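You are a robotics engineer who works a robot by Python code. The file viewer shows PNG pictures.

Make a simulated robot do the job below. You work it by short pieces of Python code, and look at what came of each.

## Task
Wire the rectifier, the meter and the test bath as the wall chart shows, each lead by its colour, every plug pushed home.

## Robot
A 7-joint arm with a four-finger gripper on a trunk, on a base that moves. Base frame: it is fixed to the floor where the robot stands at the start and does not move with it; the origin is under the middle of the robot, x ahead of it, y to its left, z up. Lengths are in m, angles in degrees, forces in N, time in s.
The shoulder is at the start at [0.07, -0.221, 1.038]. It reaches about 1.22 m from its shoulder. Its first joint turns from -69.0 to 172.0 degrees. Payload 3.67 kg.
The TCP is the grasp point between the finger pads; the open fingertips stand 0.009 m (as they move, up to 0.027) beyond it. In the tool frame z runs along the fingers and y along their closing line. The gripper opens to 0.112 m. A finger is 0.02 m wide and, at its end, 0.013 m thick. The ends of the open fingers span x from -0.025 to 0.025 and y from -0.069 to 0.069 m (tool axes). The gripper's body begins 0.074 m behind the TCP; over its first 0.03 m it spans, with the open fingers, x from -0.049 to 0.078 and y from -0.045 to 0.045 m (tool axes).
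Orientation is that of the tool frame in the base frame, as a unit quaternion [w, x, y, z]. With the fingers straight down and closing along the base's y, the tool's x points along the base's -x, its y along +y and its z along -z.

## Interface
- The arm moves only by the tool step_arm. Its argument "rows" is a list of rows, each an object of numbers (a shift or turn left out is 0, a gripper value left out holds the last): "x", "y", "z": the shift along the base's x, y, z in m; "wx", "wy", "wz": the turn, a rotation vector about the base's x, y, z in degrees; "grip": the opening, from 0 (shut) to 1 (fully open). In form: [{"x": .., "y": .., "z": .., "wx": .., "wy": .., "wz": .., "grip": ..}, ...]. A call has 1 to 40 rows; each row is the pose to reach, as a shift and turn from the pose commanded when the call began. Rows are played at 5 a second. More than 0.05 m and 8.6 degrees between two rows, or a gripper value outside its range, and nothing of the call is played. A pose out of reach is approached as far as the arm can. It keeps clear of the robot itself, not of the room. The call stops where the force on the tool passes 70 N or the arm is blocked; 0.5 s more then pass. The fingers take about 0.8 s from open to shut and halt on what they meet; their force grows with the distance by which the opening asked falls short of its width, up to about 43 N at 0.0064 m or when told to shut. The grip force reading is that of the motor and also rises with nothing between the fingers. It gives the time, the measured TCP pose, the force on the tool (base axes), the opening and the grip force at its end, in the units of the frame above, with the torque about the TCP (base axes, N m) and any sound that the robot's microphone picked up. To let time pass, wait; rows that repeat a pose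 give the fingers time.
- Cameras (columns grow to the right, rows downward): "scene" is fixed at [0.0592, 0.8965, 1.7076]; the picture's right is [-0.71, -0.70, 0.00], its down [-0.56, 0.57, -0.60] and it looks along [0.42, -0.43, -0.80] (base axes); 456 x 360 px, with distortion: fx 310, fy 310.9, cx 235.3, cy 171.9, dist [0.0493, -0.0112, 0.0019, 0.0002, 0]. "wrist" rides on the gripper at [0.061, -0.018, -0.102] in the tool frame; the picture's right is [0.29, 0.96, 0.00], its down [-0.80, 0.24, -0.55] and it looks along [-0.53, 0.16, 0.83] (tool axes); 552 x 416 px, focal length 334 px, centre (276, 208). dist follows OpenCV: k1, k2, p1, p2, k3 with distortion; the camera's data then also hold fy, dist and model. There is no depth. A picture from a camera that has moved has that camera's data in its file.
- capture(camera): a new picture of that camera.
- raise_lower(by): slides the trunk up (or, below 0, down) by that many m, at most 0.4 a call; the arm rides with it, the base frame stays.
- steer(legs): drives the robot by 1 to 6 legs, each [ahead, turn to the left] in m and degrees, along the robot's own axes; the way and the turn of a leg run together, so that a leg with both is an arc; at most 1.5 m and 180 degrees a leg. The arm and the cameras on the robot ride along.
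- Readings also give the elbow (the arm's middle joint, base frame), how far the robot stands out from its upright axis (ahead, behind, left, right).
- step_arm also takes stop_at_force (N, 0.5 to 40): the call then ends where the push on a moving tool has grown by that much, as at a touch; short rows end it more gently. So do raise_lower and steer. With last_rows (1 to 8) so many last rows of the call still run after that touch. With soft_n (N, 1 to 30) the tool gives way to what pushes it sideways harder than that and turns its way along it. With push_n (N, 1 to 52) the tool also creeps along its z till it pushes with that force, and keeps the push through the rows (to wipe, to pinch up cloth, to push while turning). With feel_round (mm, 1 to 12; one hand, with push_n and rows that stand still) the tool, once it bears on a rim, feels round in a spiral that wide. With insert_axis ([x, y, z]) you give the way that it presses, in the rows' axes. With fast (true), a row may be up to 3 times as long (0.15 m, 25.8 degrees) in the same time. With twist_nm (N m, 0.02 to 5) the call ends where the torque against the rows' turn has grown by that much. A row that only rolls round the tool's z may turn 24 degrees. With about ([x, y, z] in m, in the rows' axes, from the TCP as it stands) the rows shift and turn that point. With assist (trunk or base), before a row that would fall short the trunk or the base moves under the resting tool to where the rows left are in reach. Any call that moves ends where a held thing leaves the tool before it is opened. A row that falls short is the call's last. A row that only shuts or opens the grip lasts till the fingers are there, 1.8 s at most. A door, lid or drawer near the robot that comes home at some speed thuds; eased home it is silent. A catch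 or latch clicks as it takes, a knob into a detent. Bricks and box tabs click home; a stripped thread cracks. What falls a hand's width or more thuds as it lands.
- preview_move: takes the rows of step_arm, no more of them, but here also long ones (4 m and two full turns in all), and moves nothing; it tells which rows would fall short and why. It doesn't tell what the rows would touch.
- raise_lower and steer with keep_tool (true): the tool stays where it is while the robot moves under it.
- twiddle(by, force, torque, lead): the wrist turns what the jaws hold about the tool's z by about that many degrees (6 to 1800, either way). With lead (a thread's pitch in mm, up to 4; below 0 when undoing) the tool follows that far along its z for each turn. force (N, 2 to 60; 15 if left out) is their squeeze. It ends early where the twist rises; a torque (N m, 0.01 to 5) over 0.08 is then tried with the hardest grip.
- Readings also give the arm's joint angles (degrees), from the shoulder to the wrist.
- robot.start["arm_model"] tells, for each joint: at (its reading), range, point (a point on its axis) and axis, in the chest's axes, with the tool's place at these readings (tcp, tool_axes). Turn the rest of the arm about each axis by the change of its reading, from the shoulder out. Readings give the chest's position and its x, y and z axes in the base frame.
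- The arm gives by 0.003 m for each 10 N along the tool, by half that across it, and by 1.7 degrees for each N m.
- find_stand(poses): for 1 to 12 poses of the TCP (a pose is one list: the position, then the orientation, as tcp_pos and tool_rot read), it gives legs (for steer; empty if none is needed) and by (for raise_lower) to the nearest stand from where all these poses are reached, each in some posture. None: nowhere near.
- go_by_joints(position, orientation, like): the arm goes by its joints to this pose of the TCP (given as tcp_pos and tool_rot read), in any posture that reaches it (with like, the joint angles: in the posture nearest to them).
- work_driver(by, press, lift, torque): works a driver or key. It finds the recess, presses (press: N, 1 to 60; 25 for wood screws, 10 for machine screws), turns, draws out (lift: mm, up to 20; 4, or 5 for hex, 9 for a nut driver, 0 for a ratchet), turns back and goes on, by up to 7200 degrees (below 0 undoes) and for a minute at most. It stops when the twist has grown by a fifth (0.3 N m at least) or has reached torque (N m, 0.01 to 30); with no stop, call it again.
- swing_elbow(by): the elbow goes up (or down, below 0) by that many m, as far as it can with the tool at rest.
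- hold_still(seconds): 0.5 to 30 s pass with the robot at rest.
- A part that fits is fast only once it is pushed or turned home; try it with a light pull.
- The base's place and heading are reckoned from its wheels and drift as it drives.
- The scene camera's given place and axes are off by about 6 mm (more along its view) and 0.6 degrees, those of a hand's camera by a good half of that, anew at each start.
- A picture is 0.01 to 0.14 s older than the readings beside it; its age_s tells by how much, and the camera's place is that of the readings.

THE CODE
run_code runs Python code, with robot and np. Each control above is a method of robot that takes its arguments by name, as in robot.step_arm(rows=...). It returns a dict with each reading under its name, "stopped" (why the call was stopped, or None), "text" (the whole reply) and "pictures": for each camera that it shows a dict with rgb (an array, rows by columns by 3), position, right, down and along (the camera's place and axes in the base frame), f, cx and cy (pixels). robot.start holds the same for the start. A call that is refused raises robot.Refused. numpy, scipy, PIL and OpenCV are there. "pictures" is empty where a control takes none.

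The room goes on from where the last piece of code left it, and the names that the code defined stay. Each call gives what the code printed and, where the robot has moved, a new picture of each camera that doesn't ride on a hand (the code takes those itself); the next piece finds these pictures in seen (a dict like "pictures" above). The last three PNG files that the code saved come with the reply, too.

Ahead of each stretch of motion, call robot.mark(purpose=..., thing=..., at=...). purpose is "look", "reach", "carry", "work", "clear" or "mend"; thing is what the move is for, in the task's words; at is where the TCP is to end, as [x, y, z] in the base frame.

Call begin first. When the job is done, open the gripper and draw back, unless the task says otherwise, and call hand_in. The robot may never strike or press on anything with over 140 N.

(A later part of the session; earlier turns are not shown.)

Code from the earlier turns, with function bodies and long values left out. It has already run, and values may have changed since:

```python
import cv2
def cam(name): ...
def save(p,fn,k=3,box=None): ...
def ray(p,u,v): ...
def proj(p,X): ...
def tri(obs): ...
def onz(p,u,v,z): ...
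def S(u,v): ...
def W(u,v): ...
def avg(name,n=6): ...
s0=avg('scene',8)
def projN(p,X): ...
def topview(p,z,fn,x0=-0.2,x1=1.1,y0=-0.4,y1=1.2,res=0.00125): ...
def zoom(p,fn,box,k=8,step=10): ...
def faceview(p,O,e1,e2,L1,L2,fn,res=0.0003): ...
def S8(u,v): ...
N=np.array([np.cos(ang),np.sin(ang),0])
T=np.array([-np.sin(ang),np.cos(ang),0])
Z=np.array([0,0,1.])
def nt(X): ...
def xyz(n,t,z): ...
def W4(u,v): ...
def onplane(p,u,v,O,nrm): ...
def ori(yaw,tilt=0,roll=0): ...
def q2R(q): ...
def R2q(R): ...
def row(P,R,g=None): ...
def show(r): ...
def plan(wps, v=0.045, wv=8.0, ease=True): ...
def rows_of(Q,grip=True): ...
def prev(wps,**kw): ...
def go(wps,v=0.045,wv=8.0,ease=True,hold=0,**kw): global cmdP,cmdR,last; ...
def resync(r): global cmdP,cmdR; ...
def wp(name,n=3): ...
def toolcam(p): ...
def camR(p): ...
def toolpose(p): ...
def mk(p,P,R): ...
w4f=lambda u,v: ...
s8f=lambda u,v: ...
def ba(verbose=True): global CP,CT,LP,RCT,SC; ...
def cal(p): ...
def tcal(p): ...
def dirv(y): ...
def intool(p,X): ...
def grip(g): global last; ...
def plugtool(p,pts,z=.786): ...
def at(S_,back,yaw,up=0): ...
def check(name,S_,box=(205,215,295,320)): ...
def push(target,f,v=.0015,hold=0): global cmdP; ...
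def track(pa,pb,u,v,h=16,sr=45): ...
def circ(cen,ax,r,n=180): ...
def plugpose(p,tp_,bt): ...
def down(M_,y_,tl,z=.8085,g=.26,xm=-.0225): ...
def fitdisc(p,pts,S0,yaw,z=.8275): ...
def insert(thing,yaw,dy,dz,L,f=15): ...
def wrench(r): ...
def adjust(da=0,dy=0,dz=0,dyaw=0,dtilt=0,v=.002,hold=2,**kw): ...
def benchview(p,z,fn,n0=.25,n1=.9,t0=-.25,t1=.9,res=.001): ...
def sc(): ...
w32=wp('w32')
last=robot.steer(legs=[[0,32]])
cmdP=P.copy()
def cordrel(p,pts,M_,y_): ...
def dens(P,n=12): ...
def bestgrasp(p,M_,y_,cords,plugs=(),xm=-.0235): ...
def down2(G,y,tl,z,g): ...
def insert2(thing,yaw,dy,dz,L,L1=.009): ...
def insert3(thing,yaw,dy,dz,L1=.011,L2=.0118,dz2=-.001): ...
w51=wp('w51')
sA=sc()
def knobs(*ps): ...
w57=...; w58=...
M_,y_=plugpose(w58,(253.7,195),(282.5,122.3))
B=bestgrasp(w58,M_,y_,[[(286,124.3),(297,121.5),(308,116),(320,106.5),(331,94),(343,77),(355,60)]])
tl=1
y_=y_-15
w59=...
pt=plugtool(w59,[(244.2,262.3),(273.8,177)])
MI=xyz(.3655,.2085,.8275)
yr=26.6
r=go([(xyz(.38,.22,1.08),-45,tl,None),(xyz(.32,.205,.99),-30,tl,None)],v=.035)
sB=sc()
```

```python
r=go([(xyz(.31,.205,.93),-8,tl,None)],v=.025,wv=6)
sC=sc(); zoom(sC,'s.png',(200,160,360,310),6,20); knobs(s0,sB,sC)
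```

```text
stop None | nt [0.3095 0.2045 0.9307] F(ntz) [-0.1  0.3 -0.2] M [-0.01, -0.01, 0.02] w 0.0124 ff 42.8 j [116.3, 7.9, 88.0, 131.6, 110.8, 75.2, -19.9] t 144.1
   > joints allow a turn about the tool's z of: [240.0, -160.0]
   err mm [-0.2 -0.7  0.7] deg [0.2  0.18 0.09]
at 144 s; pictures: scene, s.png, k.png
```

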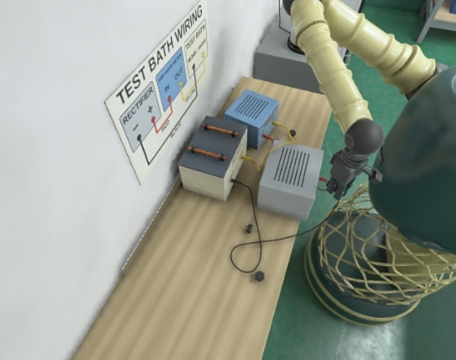

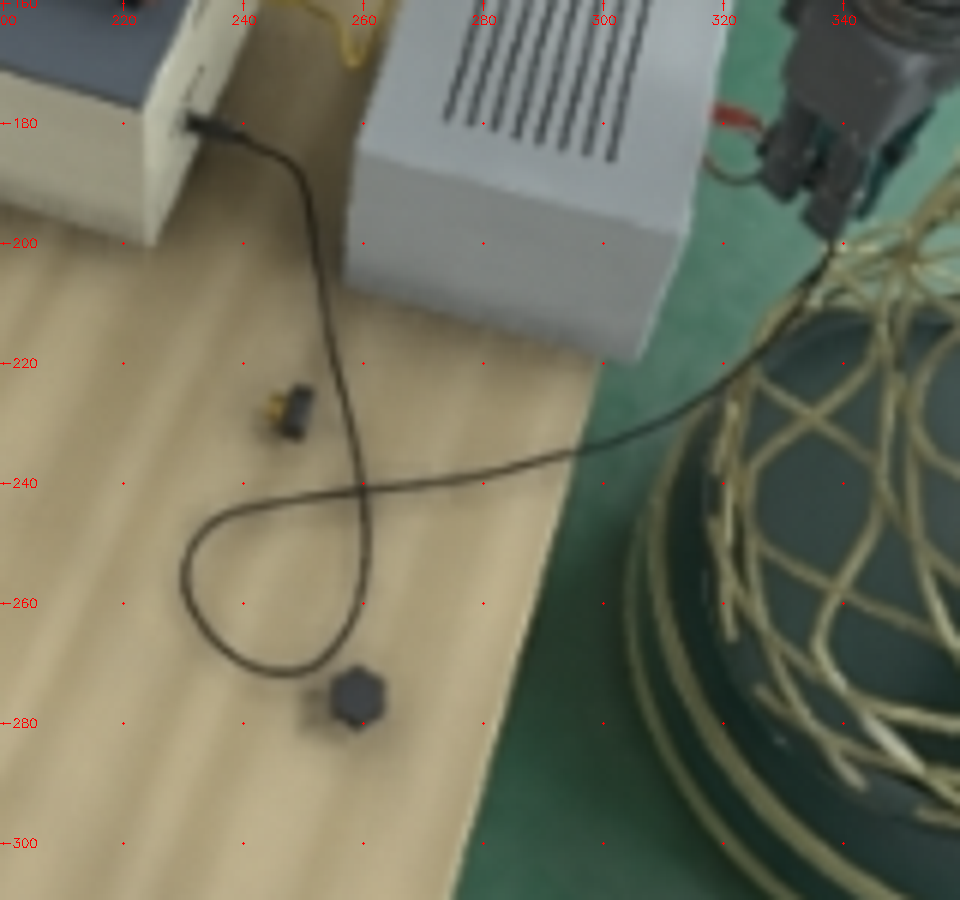

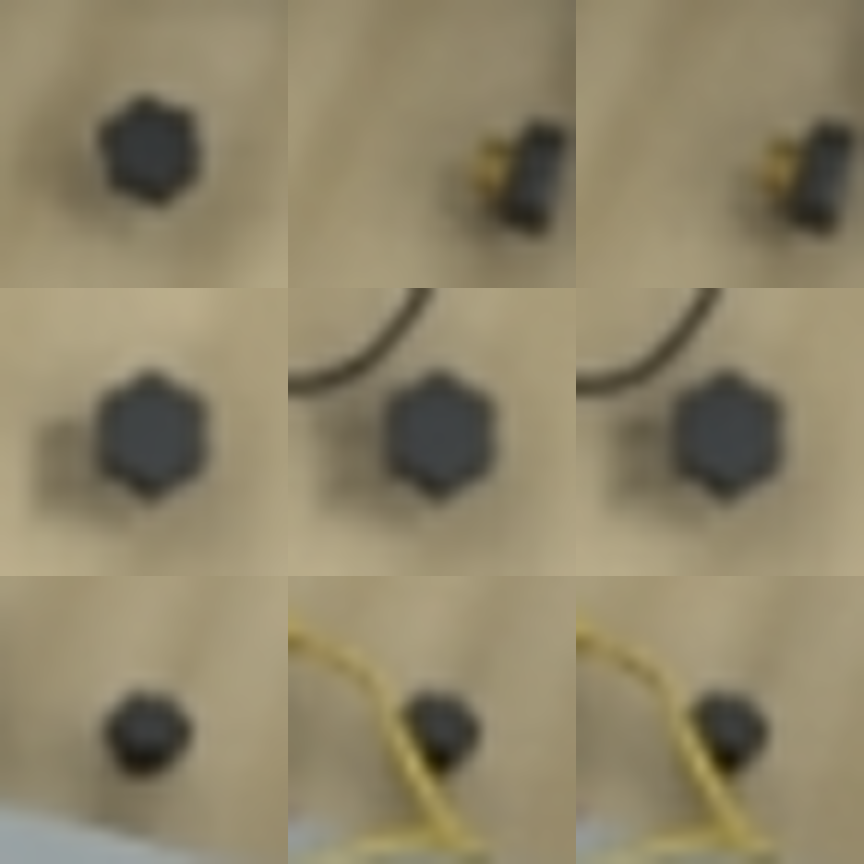

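```python
r=go([(at(MI,.016,yr,.035),yr-8,tl,None),(at(MI,.013,yr,.016),yr,tl,None)],v=.02,wv=6)
w60=check('w60',MI); zoom(w60,'w.png',(0,0,552,416),2,50)
sC=sc(); zoom(sC,'s.png',(200,160,360,310),6,20)
```

```text
stop None | nt [0.3015 0.2051 0.8659] F(ntz) [ 0.6 -0.4 -0.5] M [0.01, 0.0, -0.03] w 0.0124 ff 42.5 j [109.2, 5.7, 84.8, 133.7, 101.0, 75.4, -49.1] t 145.9
   > joints allow a turn about the tool's z of: [270.0, -120.0]
   err mm [-0.4 -0.5 -0.3] deg [ 0.26 -0.12  0.22]
tip [0.352  0.2075 0.8437] tip px [244.2 262.3] socket px [241.4063 258.7997] pose-cmd mm [-0.2 -0.8  0. ]
at 146 s; pictures: scene, wz.png, w.png, s.png
```

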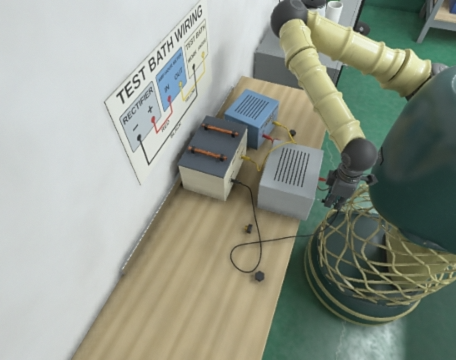

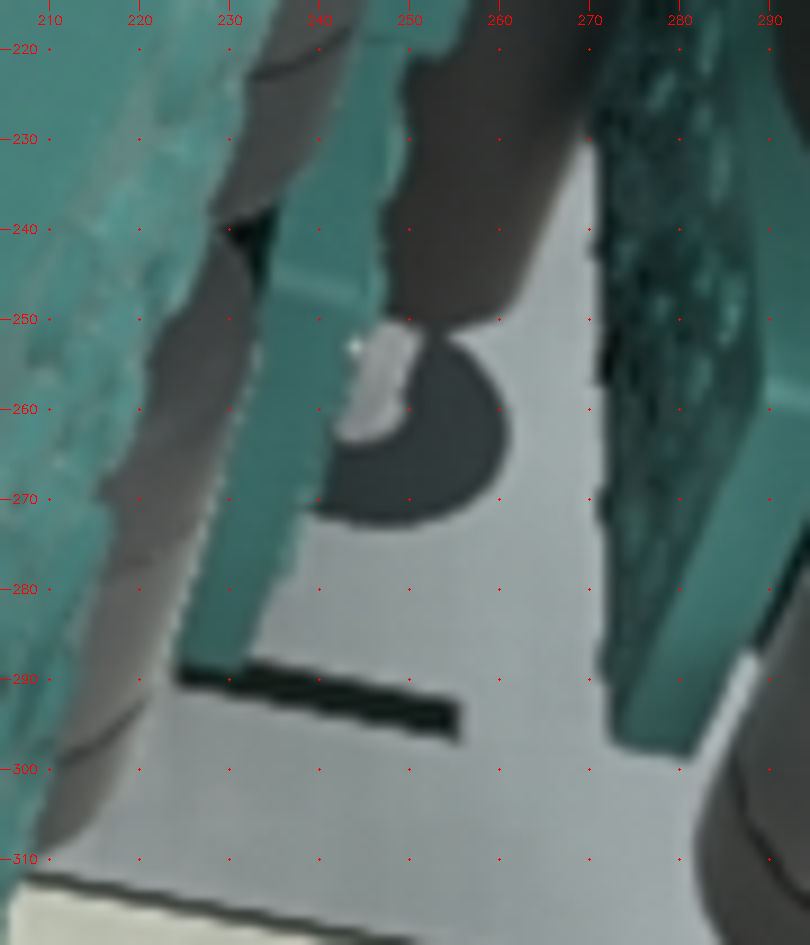

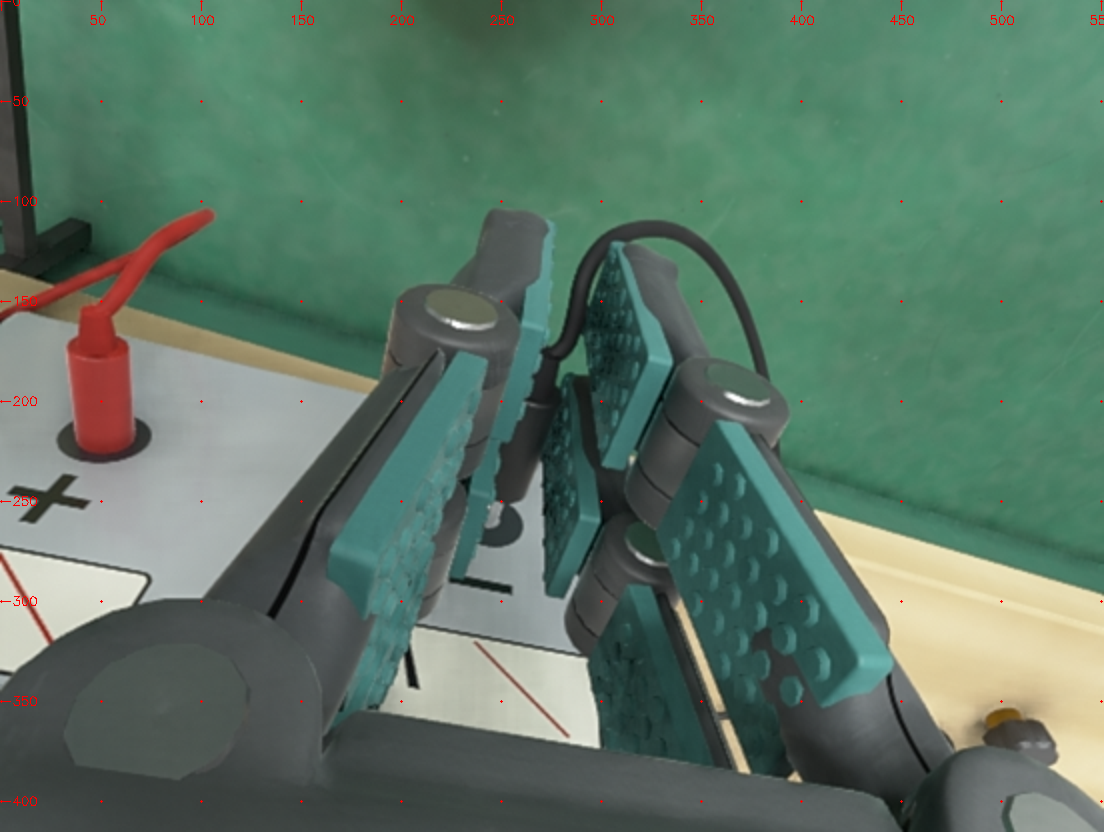

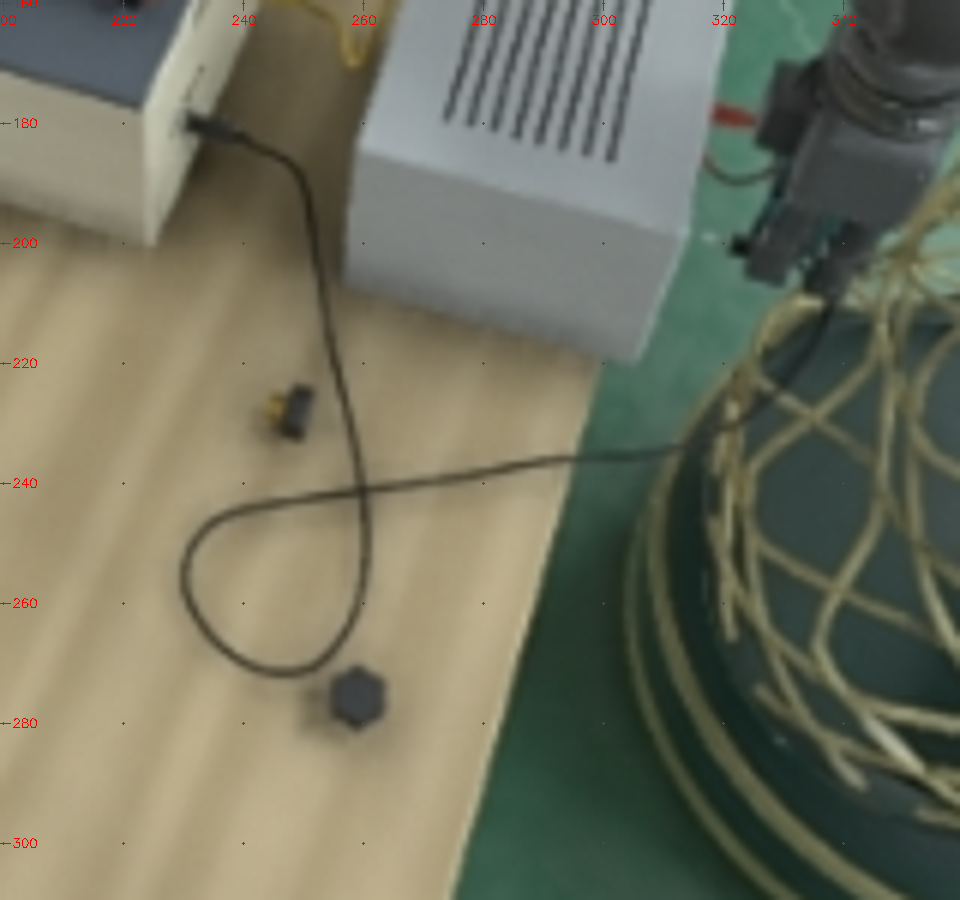

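```python
MI=fitdisc(w60,[(247,273.1),(261.2,263),(257.7,269.7),(257.5,254.5),(241,272.3)],MI,yr)
c=cal(w60); a=onz(c,52,217.5,.8275); d=MI-a; print(nt(a),np.degrees(np.arctan2(d[1],d[0]))-90)
d=onz(c,180,196,.782)-onz(c,15,157.5,.782); print(np.degrees(np.arctan2(d[1],d[0]))-90)
print('v1 now',nt(onz(cal(w32),247,184,.919)),'was',nt(LP['v1']))
off=(toolpose(w60)[0]-cmdP)*.8
r=go([(at(MI,.009,yr,.002)-off,yr,tl,None),(at(MI,.005,yr)-off,yr,tl,None)],v=.012)
w61=check('w61',MI)
```

```text
disc [0.3655 0.2097 0.8275] [-0.02  0.09 -0.02 -0.09 -0.03] [243.5016 259.294 ]
[0.3706 0.1112 0.8275] 26.977243201496734
27.57928821220834
v1 now [0.5003 0.0964 0.919 ] was [0.5601 0.0906 0.9192]
stop None | nt [0.3105 0.2066 0.8508] F(ntz) [-0.5  0.2 -0.5] M [0.0, 0.01, 0.02] w 0.0124 ff 42.2 j [108.3, 5.7, 82.9, 133.2, 99.2, 74.7, -49.7] t 147.0
   > joints allow a turn about the tool's z of: [260.0, -120.0]
   err mm [ 0.4 -0.8  0.6] deg [ 0.17 -0.25  0.22]
tip [0.3607 0.2095 0.8282] tip px [244.2 262.3] socket px [242.0017 268.0272] pose-cmd mm [ 0.  -0.7  0.5]
at 147 s; pictures: scene, wz.png
```

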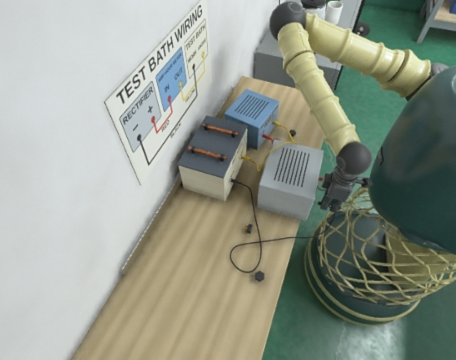

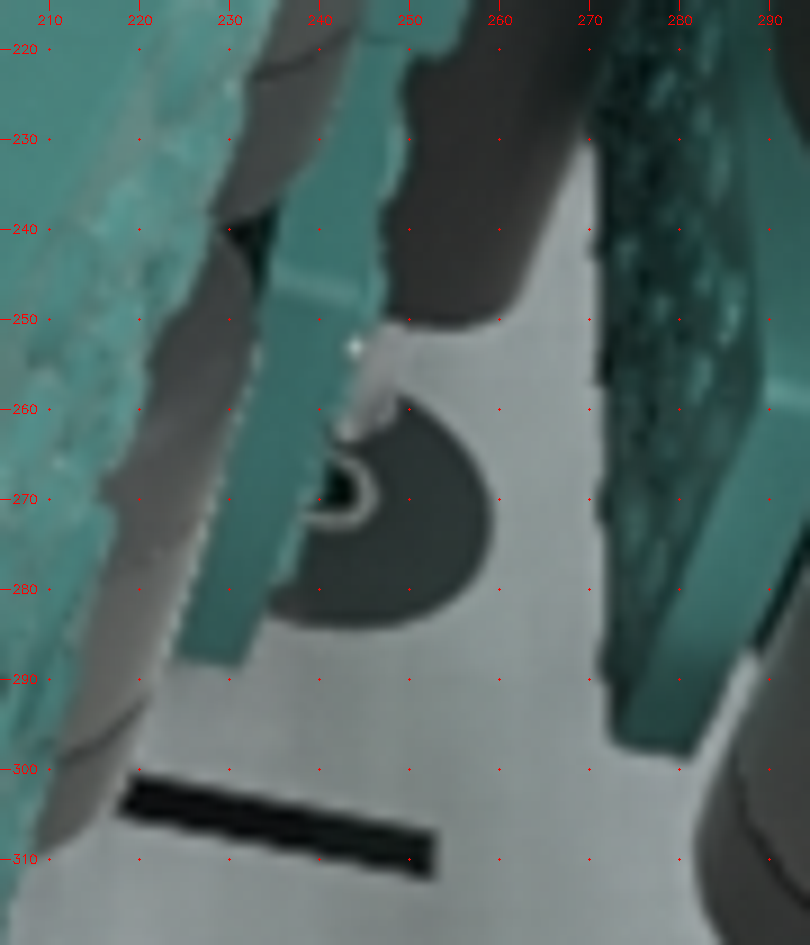

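```python
r=insert3('black lead plug into rectifier -',yr,-.0005,0,L1=.012,L2=.016,dz2=-.002)
w62=check('w62',MI); zoom(w62,'w.png',(0,0,552,416),2,50)
sC=sc(); zoom(sC,'s.png',(200,110,360,310),5,20)
```

```text
stop None | nt [0.3211 0.2074 0.8496] F(ntz) [-2.6  1.1 -1.2] M [-0.02, 0.13, 0.06] w 0.0124 ff 42.7 j [107.9, 6.8, 82.6, 132.5, 99.3, 74.6, -51.8] t 148.5
   > joints allow a turn about the tool's z of: [270.0, -120.0]
   err mm [-1.2 -0.6 -0.6] deg [-0.23  0.47  0.47]
   F(along,left,up) [-2.5  1.3 -1.2] couple at pin [0.012 0.014 0.002]
stop None | nt [0.3352 0.2076 0.8493] F(ntz) [-9.9  1.9 -0.9] M [0.0, 0.16, 0.04] w 0.0124 ff 43.2 j [107.7, 7.8, 82.0, 131.5, 99.3, 74.7, -53.8] t 149.2
   > mean force: [-11.38, -3.11, 0.38]
   > joints allow a turn about the tool's z of: [270.0, -120.0]
   > heard: snap
   err mm [-2.7 -1.9  1.1] deg [-0.1   0.39  0.36]
   F(along,left,up) [-11.6   2.3   0.4] couple at pin [ 0.019 -0.103 -0.068]
tip [0.3854 0.2101 0.826 ] tip px [244.2 262.3] socket px [255.8113 233.8377] pose-cmd mm [-2.6 -2.2  0.8]
at 149 s; pictures: scene, wz.png, w.png, s.png
```

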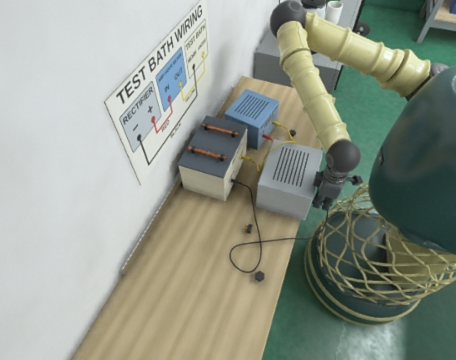

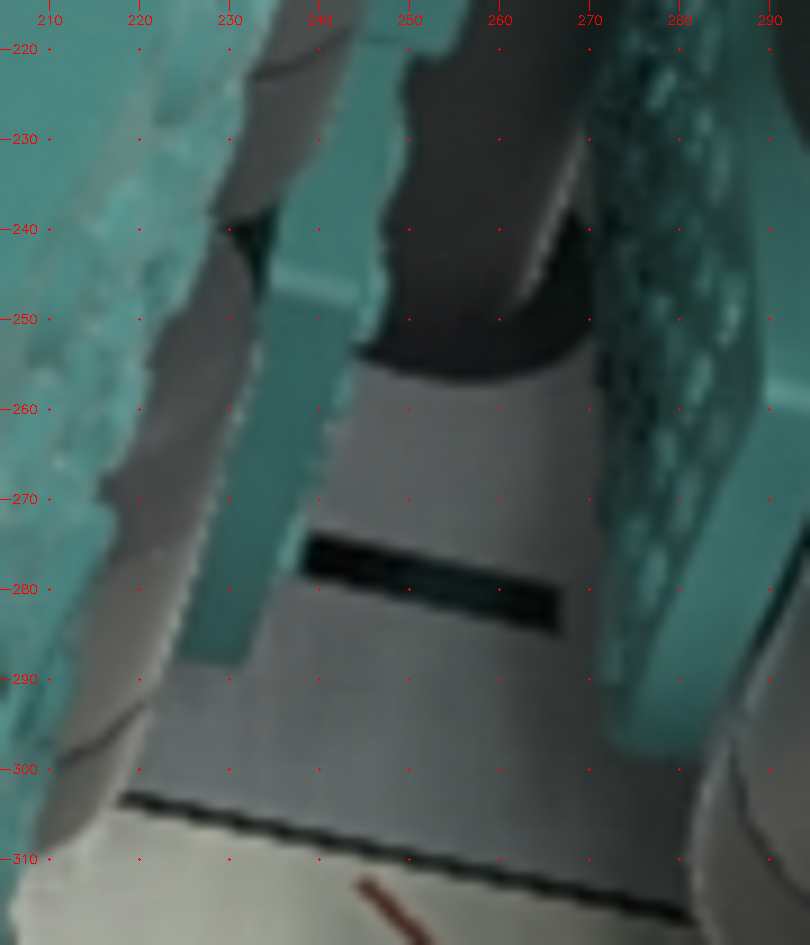

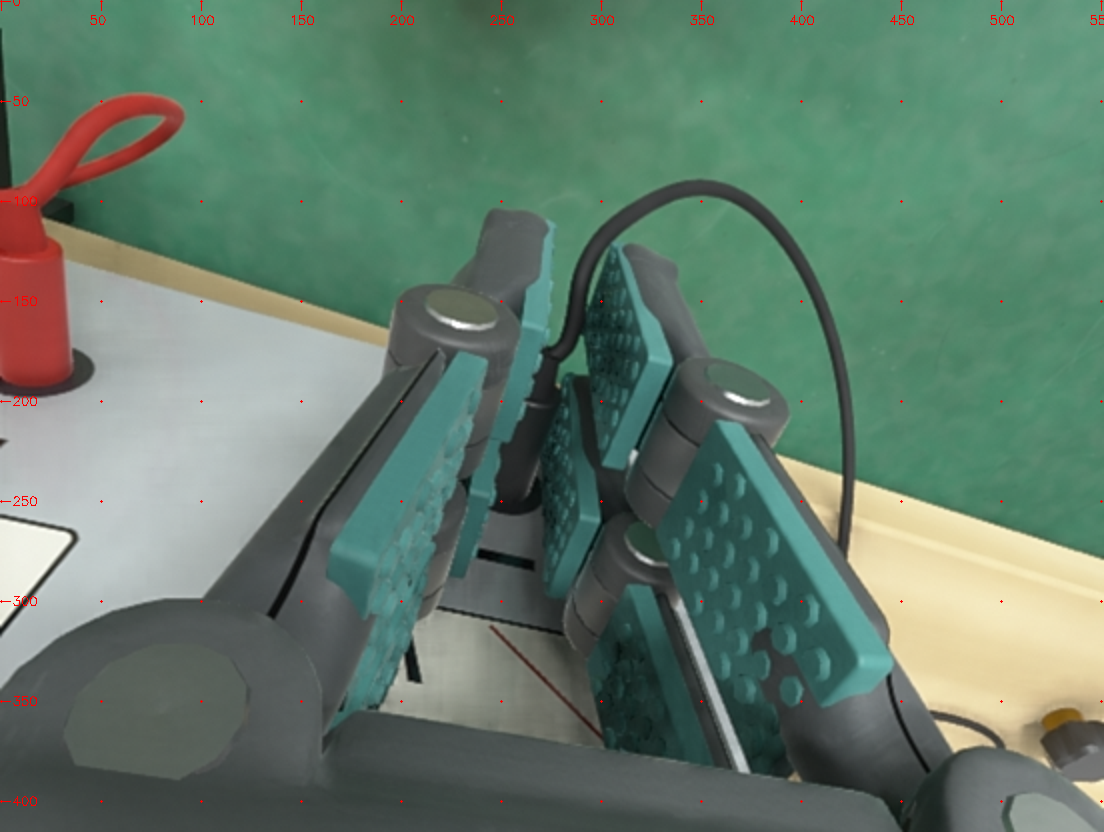

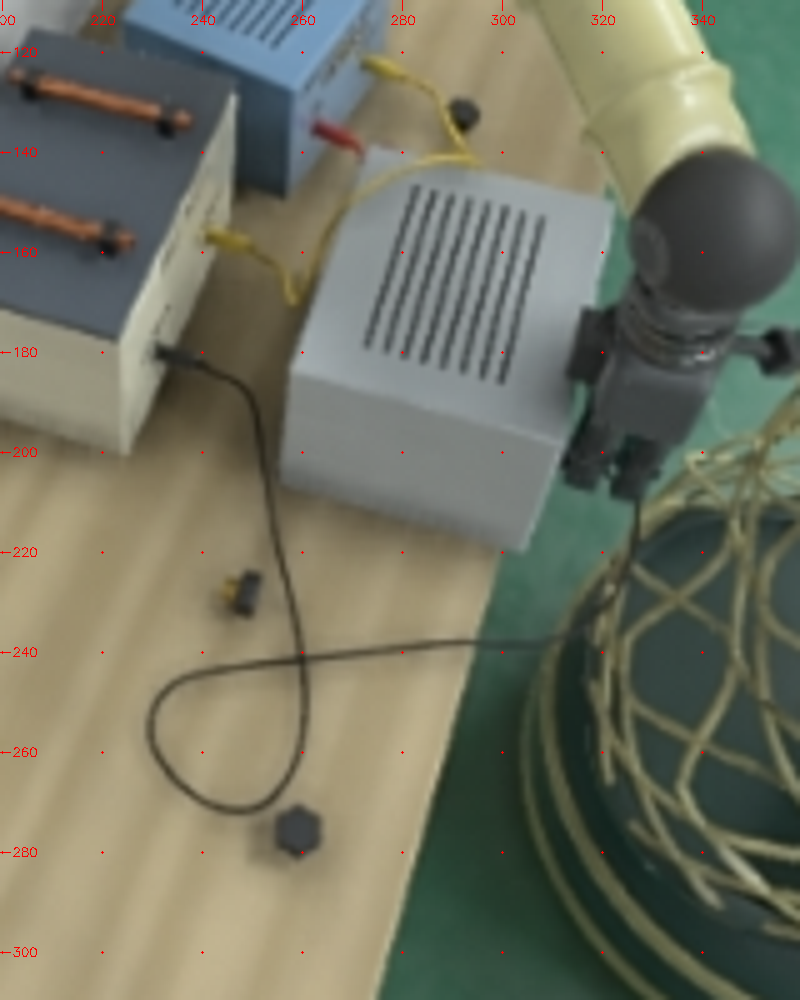

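```python
P_a=np.array(last['tcp_pos'])
r=adjust(da=-.0047,dz=.0004,dy=.0003,v=.0025)
w63=check('w63',MI)
Fa=np.array(r['mean force'])@dirv(yr); moved=(P_a-np.array(r['tcp_pos']))@dirv(yr); print(Fa,moved)
if Fa>1 and moved<.0015:
    robot.mark(purpose='clear',thing='black lead plug in rectifier -',at=list(map(float,xyz(.33,.205,.878))))
    grip(.26)
    robot.mark(purpose='reach',thing='rectifier',at=list(map(float,xyz(.341,.160,.876))))
    r=go([(xyz(.330,.207,.882),yr,2,None),(xyz(.330,.160,.880),26,3,None),(xyz(.341,.160,.876),26,3,None)],v=.025)
    robot.mark(purpose='work',thing='rectifier',at=list(map(float,xyz(.363,.1605,.876))))
    r=go([(xyz(.3665,.1605,.876),26,3,None)],v=.004,ease=False,stop_at_force=22)
    w64=wp('w64'); zoom(w64,'w.png',(0,0,552,416),2,50)
sC=sc(); zoom(sC,'s.png',(200,110,360,310),5,20)
```

```text
stop None | nt [0.3351 0.2079 0.849 ] F(ntz) [ 1.6 -1.1 -0.1] M [0.01, -0.05, -0.08] w 0.0124 ff 43.2 j [108.0, 7.4, 82.0, 131.6, 99.1, 74.8, -53.0] t 150.1
   > mean force: [2.3, 0.24, -0.09]
   > joints allow a turn about the tool's z of: [270.0, -120.0]
   err mm [1.4 0.2 0.4] deg [ 0.12 -0.03  0.  ]
   F(along,left,up) [ 2.2 -0.8 -0.1] couple at pin [ 0.005 -0.004 -0.042]
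tip [0.3847 0.2097 0.8263] tip px [244.2 262.3] socket px [256.0077 234.8539] pose-cmd mm [ 0.9 -0.9  0.4]
2.164016925811851 8.927902980013466e-05
stop None | nt [0.3333 0.2084 0.8493] F(ntz) [ 0.2 -0.4 -0.4] M [-0.01, 0.01, -0.03] w 0.0287 ff 0.0 j [108.0, 7.4, 82.0, 131.7, 99.0, 74.8, -52.9] t 150.7
   > mean force: [1.25, 0.34, 0.05]
   > joints allow a turn about the tool's z of: [270.0, -120.0]
stop None | nt [0.3406 0.1599 0.876 ] F(ntz) [0.1 0.5 1.2] M [0.03, -0.01, 0.02] w 0.0287 ff 0.1 j [110.3, 13.5, 83.8, 136.7, 100.6, 76.4, -53.3] t 152.1
   > joints allow a turn about the tool's z of: [280.0, -120.0]
   err mm [-0.3 -0.3  0. ] deg [-0.08  0.39  0.24]
stop None | nt [0.3613 0.1601 0.8774] F(ntz) [-14.9   0.2   3. ] M [-0.16, 0.25, 0.0] w 0.0287 ff 0.1 j [109.9, 15.2, 83.1, 134.9, 101.0, 76.6, -57.0] t 153.8
   > joints allow a turn about the tool's z of: [280.0, -110.0]
   err mm [-4.6 -2.5  1.4] deg [-0.3   0.81  0.13]
at 154 s; pictures: scene, wz.png, w.png, s.png
```

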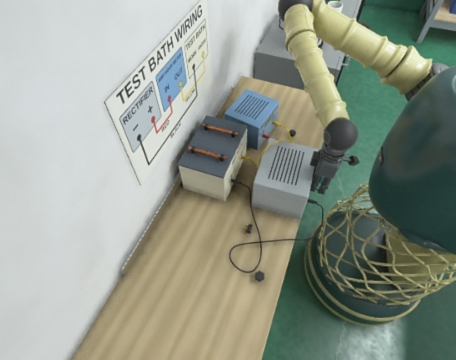

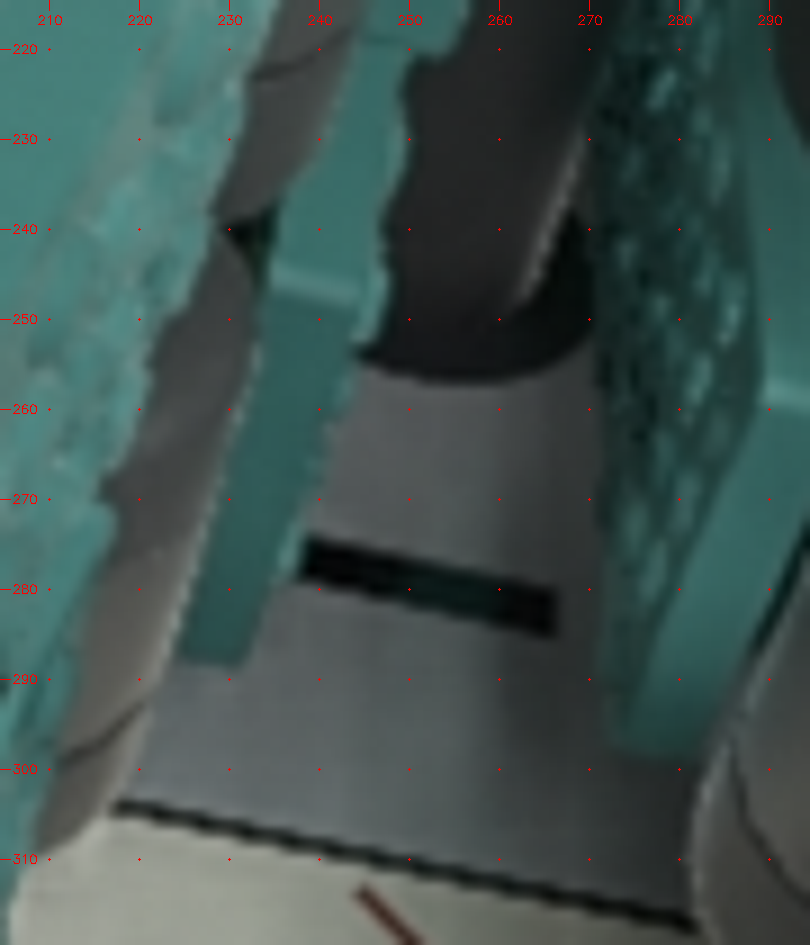

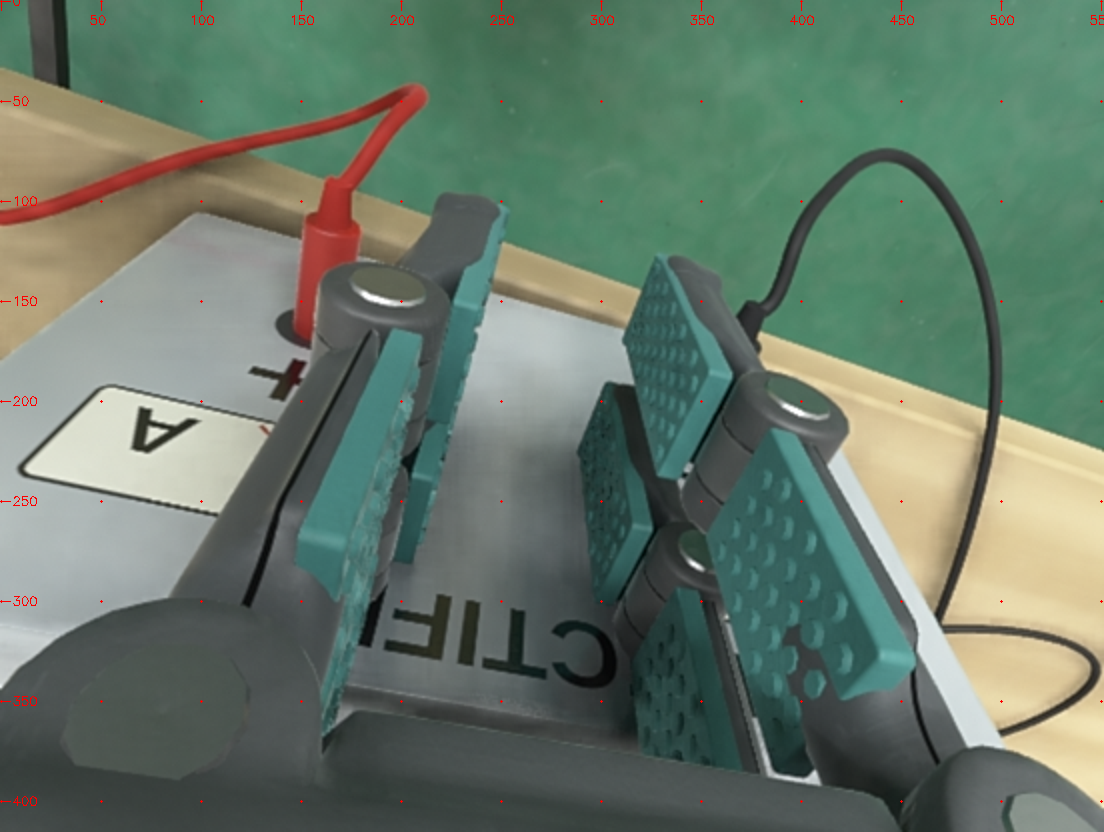

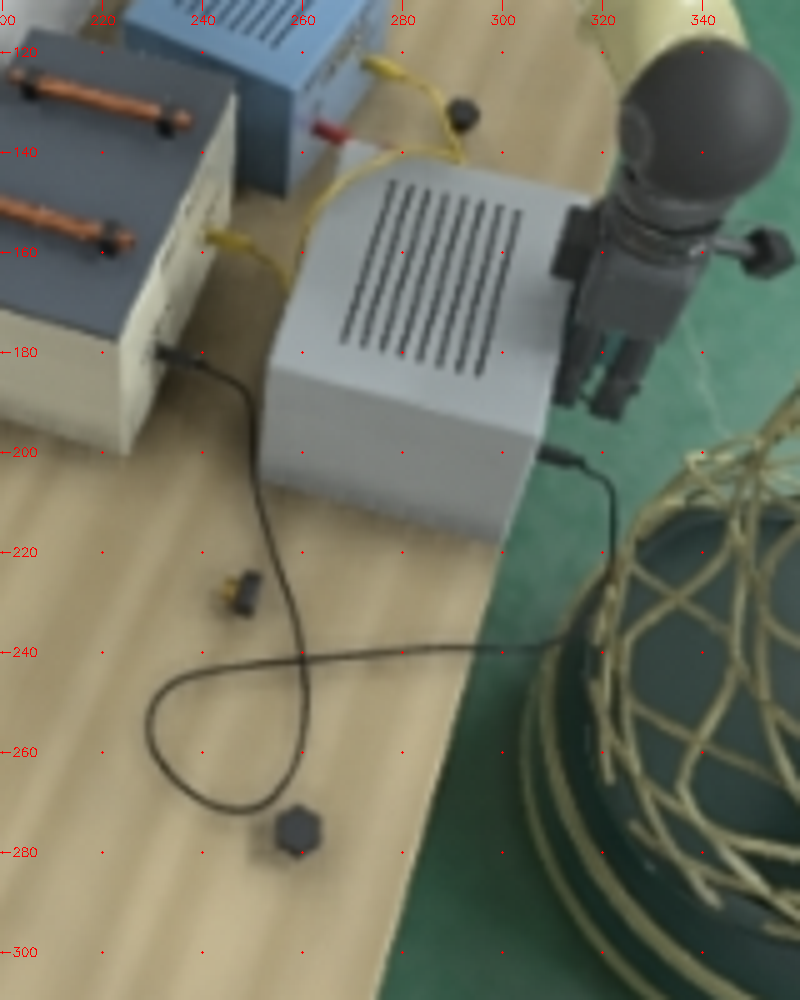

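```python
def ventc(p,n0):
    ns=np.arange(n0+.02,n0+.15,.001); ts=np.arange(.08,.245,.001); TT,NN=np.meshgrid(ts,ns); P=NN[...,None]*N+TT[...,None]*T+.919*Z
    u,v=projN(SC,P); im=cv2.remap(p['rgb'][...,0].astype(np.float32),u.astype(np.float32),v.astype(np.float32),cv2.INTER_LINEAR)
    wgt=np.clip(np.percentile(im,75)-25-im,0,None); return np.array([(wgt*NN).sum(),(wgt*TT).sum()])/wgt.sum()
print('rectifier shift',ventc(sC,.388)-ventc(s0,.429), nt(onz(cal(w64),96,105.5,.782)))
print('knob',nt(onz(SC,249,228.3,.792)),nt(onz(SC,245,227.7,.786)))
robot.mark(purpose='clear',thing='rectifier',at=list(map(float,xyz(.345,.17,.93))))
wps=[(xyz(.345,.162,.885),26,3,None),(xyz(.345,.19,.985),25,3,None),(xyz(.50,.35,.99),24,3,.36),(xyz(.55,.36,.89),24,5,.36)]
prev(wps+[(xyz(.53,.357,.815),24,42,.36)])
for q in plan(wps,v=.04): print(nt(q[:3]))
```

```text
rectifier shift [-0.0432  0.0032] [0.392 0.061 0.782]
knob [0.5276 0.3527 0.792 ] [0.5411 0.3523 0.786 ]
15 every row is in reach
[0.3539 0.1632 0.8876]
[0.3455 0.172  0.9205]
[0.3492 0.1861 0.9557]
[0.369  0.2121 0.976 ]
[0.3942 0.2402 0.9845]
[0.4209 0.2683 0.9874]
[0.4484 0.2955 0.9853]
[0.4766 0.32   0.9751]
[0.5036 0.3396 0.9555]
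[0.5275 0.3526 0.9279]
[0.5431 0.3583 0.9031]
[0.55 0.36 0.89]
at 154 s; pictures: scene
```

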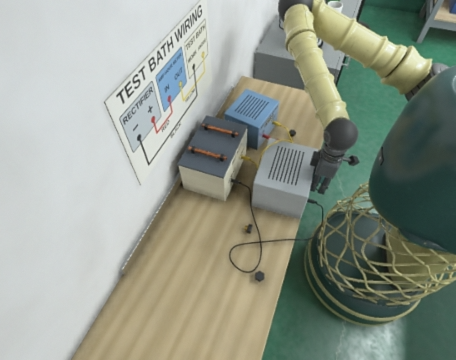

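```python
robot.mark(purpose='work',thing='rectifier',at=list(map(float,xyz(.366,.1605,.876))))
r=go([(xyz(.3705,.1605,.876),26,3,None)],v=.004,ease=False)
robot.mark(purpose='mend',thing='tipped knob',at=list(map(float,xyz(.54,.355,.815))))
wps=[(xyz(.345,.162,.885),26,3,None),(xyz(.345,.19,.985),25,3,None),(xyz(.50,.35,.99),24,3,.36),(xyz(.545,.355,.88),24,5,.36)]
r=go(wps,v=.04)
w65=wp('w65'); zoom(w65,'w.png',(0,0,552,416),2,50); zoom(w65,'wz.png',(230,20,360,130),8,10)
sC=sc(); zoom(sC,'s.png',(228,208,272,250),20,5); print(ventc(sC,.392)-ventc(s0,.429))
```

```text
stop None | nt [0.3674 0.1589 0.8762] F(ntz) [-13.5  -1.3   1.7] M [-0.02, 0.3, -0.09] w 0.0287 ff 0.0 j [109.9, 15.5, 83.0, 134.6, 101.0, 76.7, -57.7] t 154.5
   > joints allow a turn about the tool's z of: [280.0, -110.0]
   err mm [-2.2 -2.7  0.2] deg [-0.3   0.81  0.24]
stop None | nt [0.5453 0.3553 0.8815] F(ntz) [0.8 1.2 0. ] M [0.04, 0.04, -0.03] w 0.0408 ff 0.1 j [106.2, 1.2, 81.1, 98.3, 100.3, 80.4, -77.1] t 157.5
   > joints allow a turn about the tool's z of: [270.0, -90.0]
   err mm [0.1 0.4 1.5] deg [0.25 0.36 0.28]
[-0.0169  0.023 ]
at 158 s; pictures: scene, w.png, wz.png, s.png
```

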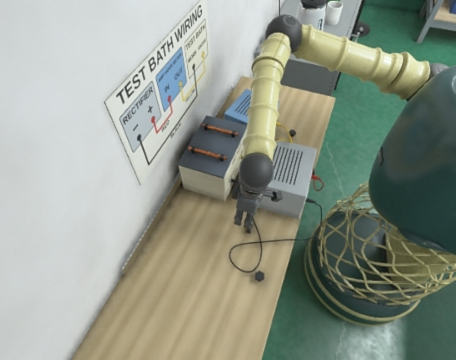

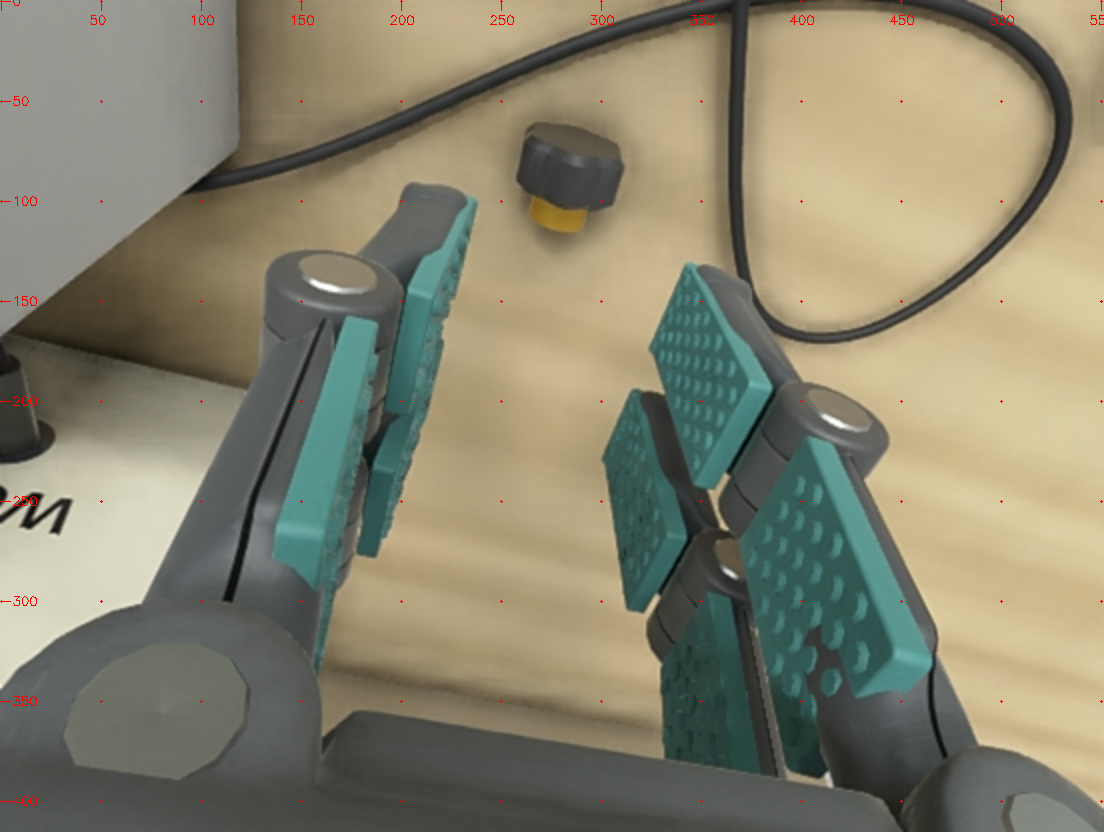

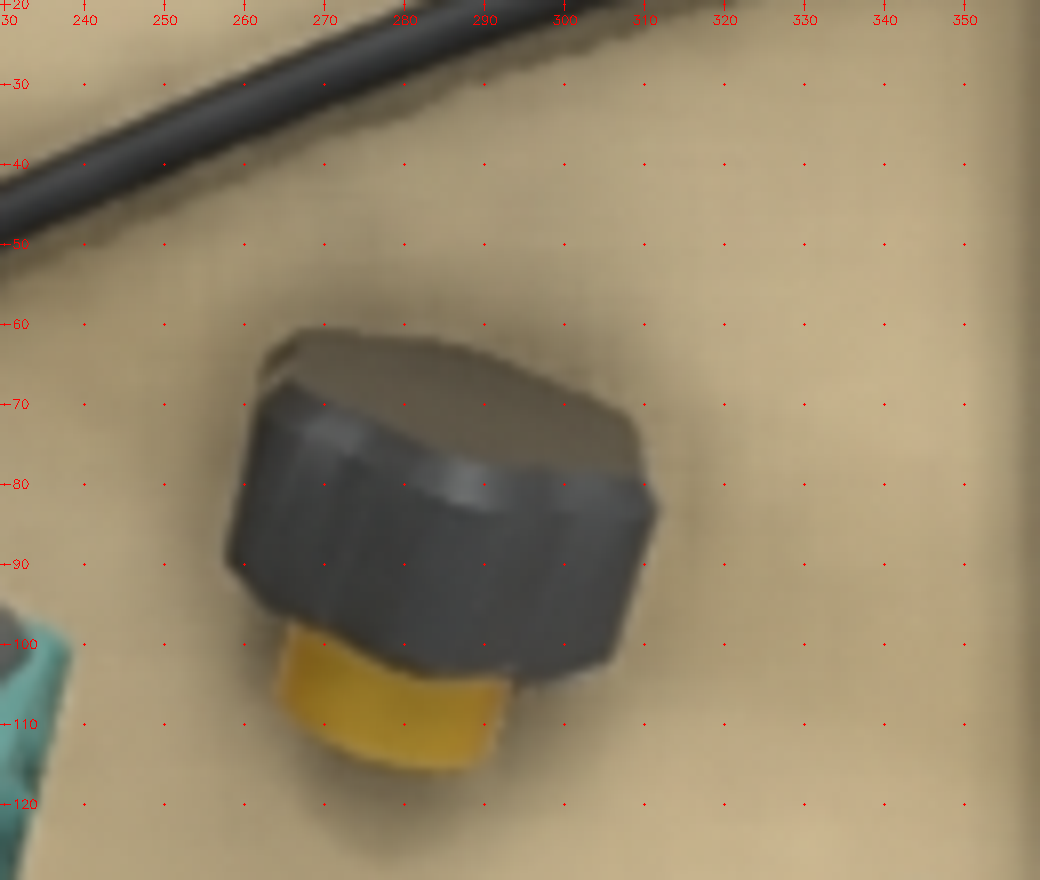

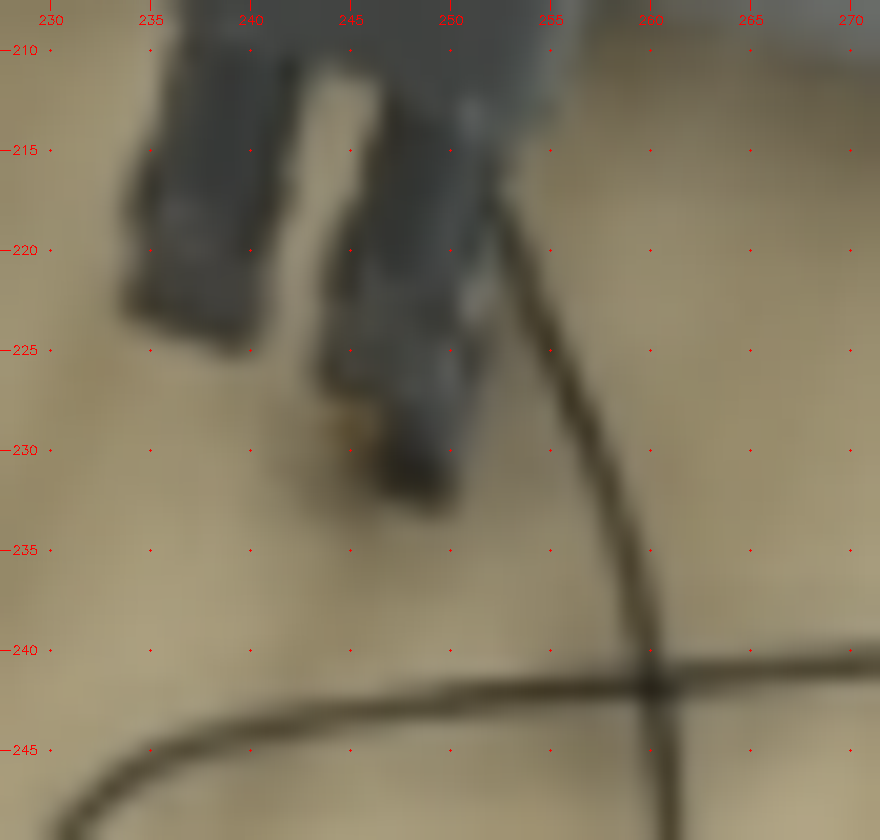

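```python
c=cal(w65)
hf=onz(c,287.3,70,.7935); se=onz(c,277.8,110,.7935); L_=onz(c,259.5,79,.7935); R_=onz(c,309,92,.7935)
d=se-hf; print(nt(hf),nt(se),np.linalg.norm(d),np.degrees(np.arctan2(d[1],d[0])),'width',np.linalg.norm(L_-R_),nt((L_+R_)/2),'stem',np.linalg.norm(onz(c,264,106,.7935)-onz(c,291,113,.7935)))
d=R_-L_; print(np.degrees(np.arctan2(d[1],d[0]))-90)
for u,v in [(160,76),(215,52),(265,30),(368,50),(369,120),(380,157)]: print('cord',nt(onz(c,u,v,.784)))
print('rect BL',nt(onz(c,119,75,.782)),'elbow',nt(last['elbow']))
zoom(w57,'a.png',(430,30,510,105),10,10); zoom(w51,'b.png',(20,125,110,205),9,10)
```

```text
[0.5235 0.3532 0.7935] [0.5453 0.3548 0.7935] 0.02186573947854838 28.36957001142534 width 0.027142664653139182 [0.5315 0.3543 0.7935] stem 0.015474088839027383
26.924772811893718
cord [0.55   0.2881 0.784 ]
cord [0.5288 0.3149 0.784 ]
cord [0.5109 0.3372 0.784 ]
cord [0.5039 0.3911 0.784 ]
cord [0.5386 0.4092 0.784 ]
cord [0.559  0.4273 0.784 ]
rect BL [0.5571 0.2656 0.782 ] elbow [ 0.5917 -0.1163  1.1815]
at 158 s; pictures: a.png, b.png
```

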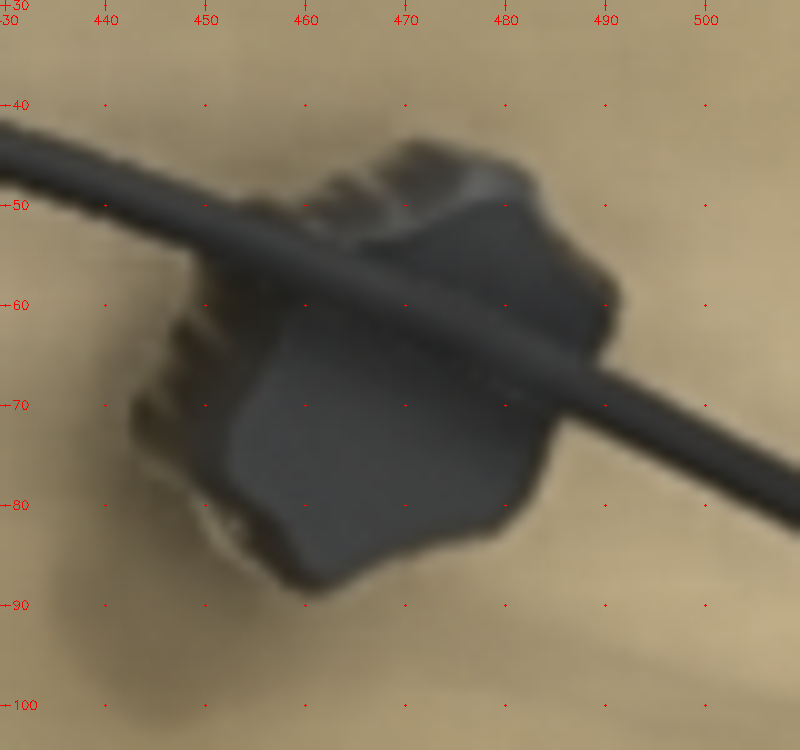

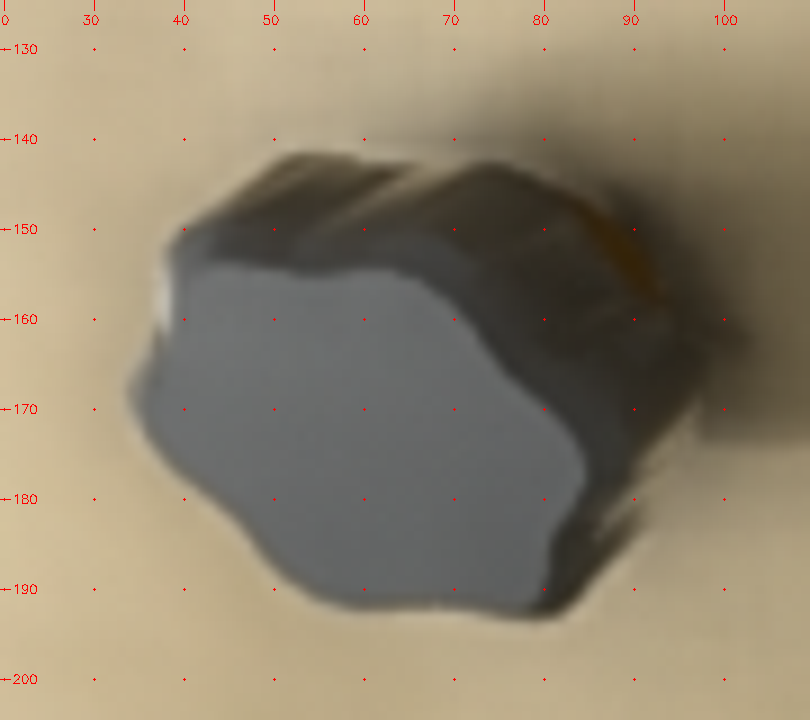

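```python
def lobes(p,pts,z=.802):
    P=np.array([onz(cal(p),u,v,z) for u,v in pts]); m=P.mean(0); d=P-m; a=np.degrees(np.arctan2(d[:,1],d[:,0]))
    print('centre',nt(m),'r',np.linalg.norm(d,axis=1).round(4),'az',a.round(),'mod60',np.degrees(np.angle(np.exp(6j*np.radians(a)).mean()))/6%60); return m
K0=lobes(w51,[(41.5,154.5),(66,156),(84.5,176),(78.5,191.5),(55,190.5),(37,171)])
K=xyz(.5315,.3541,.7938); yk=27.5; gp=np.array([.018,0,.020])
def atk(Kp,y,t): return Kp-ori(y,t).apply(gp)
wps=[(atk(K+Z*.05+N*.005,yk,30),yk,30,None),(atk(K+Z*.03+N*.003,yk,42),yk,42,None),(atk(K+Z*.008,yk,42),yk,42,None)]
t=robot.preview_move(rows=rows_of(plan(wps)))['text']; print(t)
if 'every' in t:
    r=go(wps,v=.02); print('elbow',nt(r['elbow']))
w66=wp('w66'); zoom(w66,'w.png',(170,40,400,240),4,20); print(intool(w66,K),proj(cal(w66),K))
zoom(sc(),'s.png',(190,90,370,300),5,20)
```

```text
centre [0.5574 0.3585 0.802 ] r [0.0127 0.0123 0.0125 0.0127 0.0127 0.0121] az [ 144.   84.   20.  -36.  -97. -161.] mod60 22.645634479758726
every row is in reach
stop None | nt [0.5321 0.356  0.8288] F(ntz) [ 0.2  0.2 -0.7] M [-0.02, -0.01, 0.02] w 0.0408 ff 0.1 j [114.5, -8.5, 67.7, 111.4, 68.2, 81.1, -51.9] t 159.6
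   > joints allow a turn about the tool's z of: [250.0, -120.0]
   err mm [-0.2  2.   0.1] deg [-0.1   0.06  0.49]
elbow [ 0.5497 -0.0362  1.2353]
[ 0.0238 -0.0009  0.0267] [289.0401 116.5189]
at 160 s; pictures: scene, w.png, s.png
```

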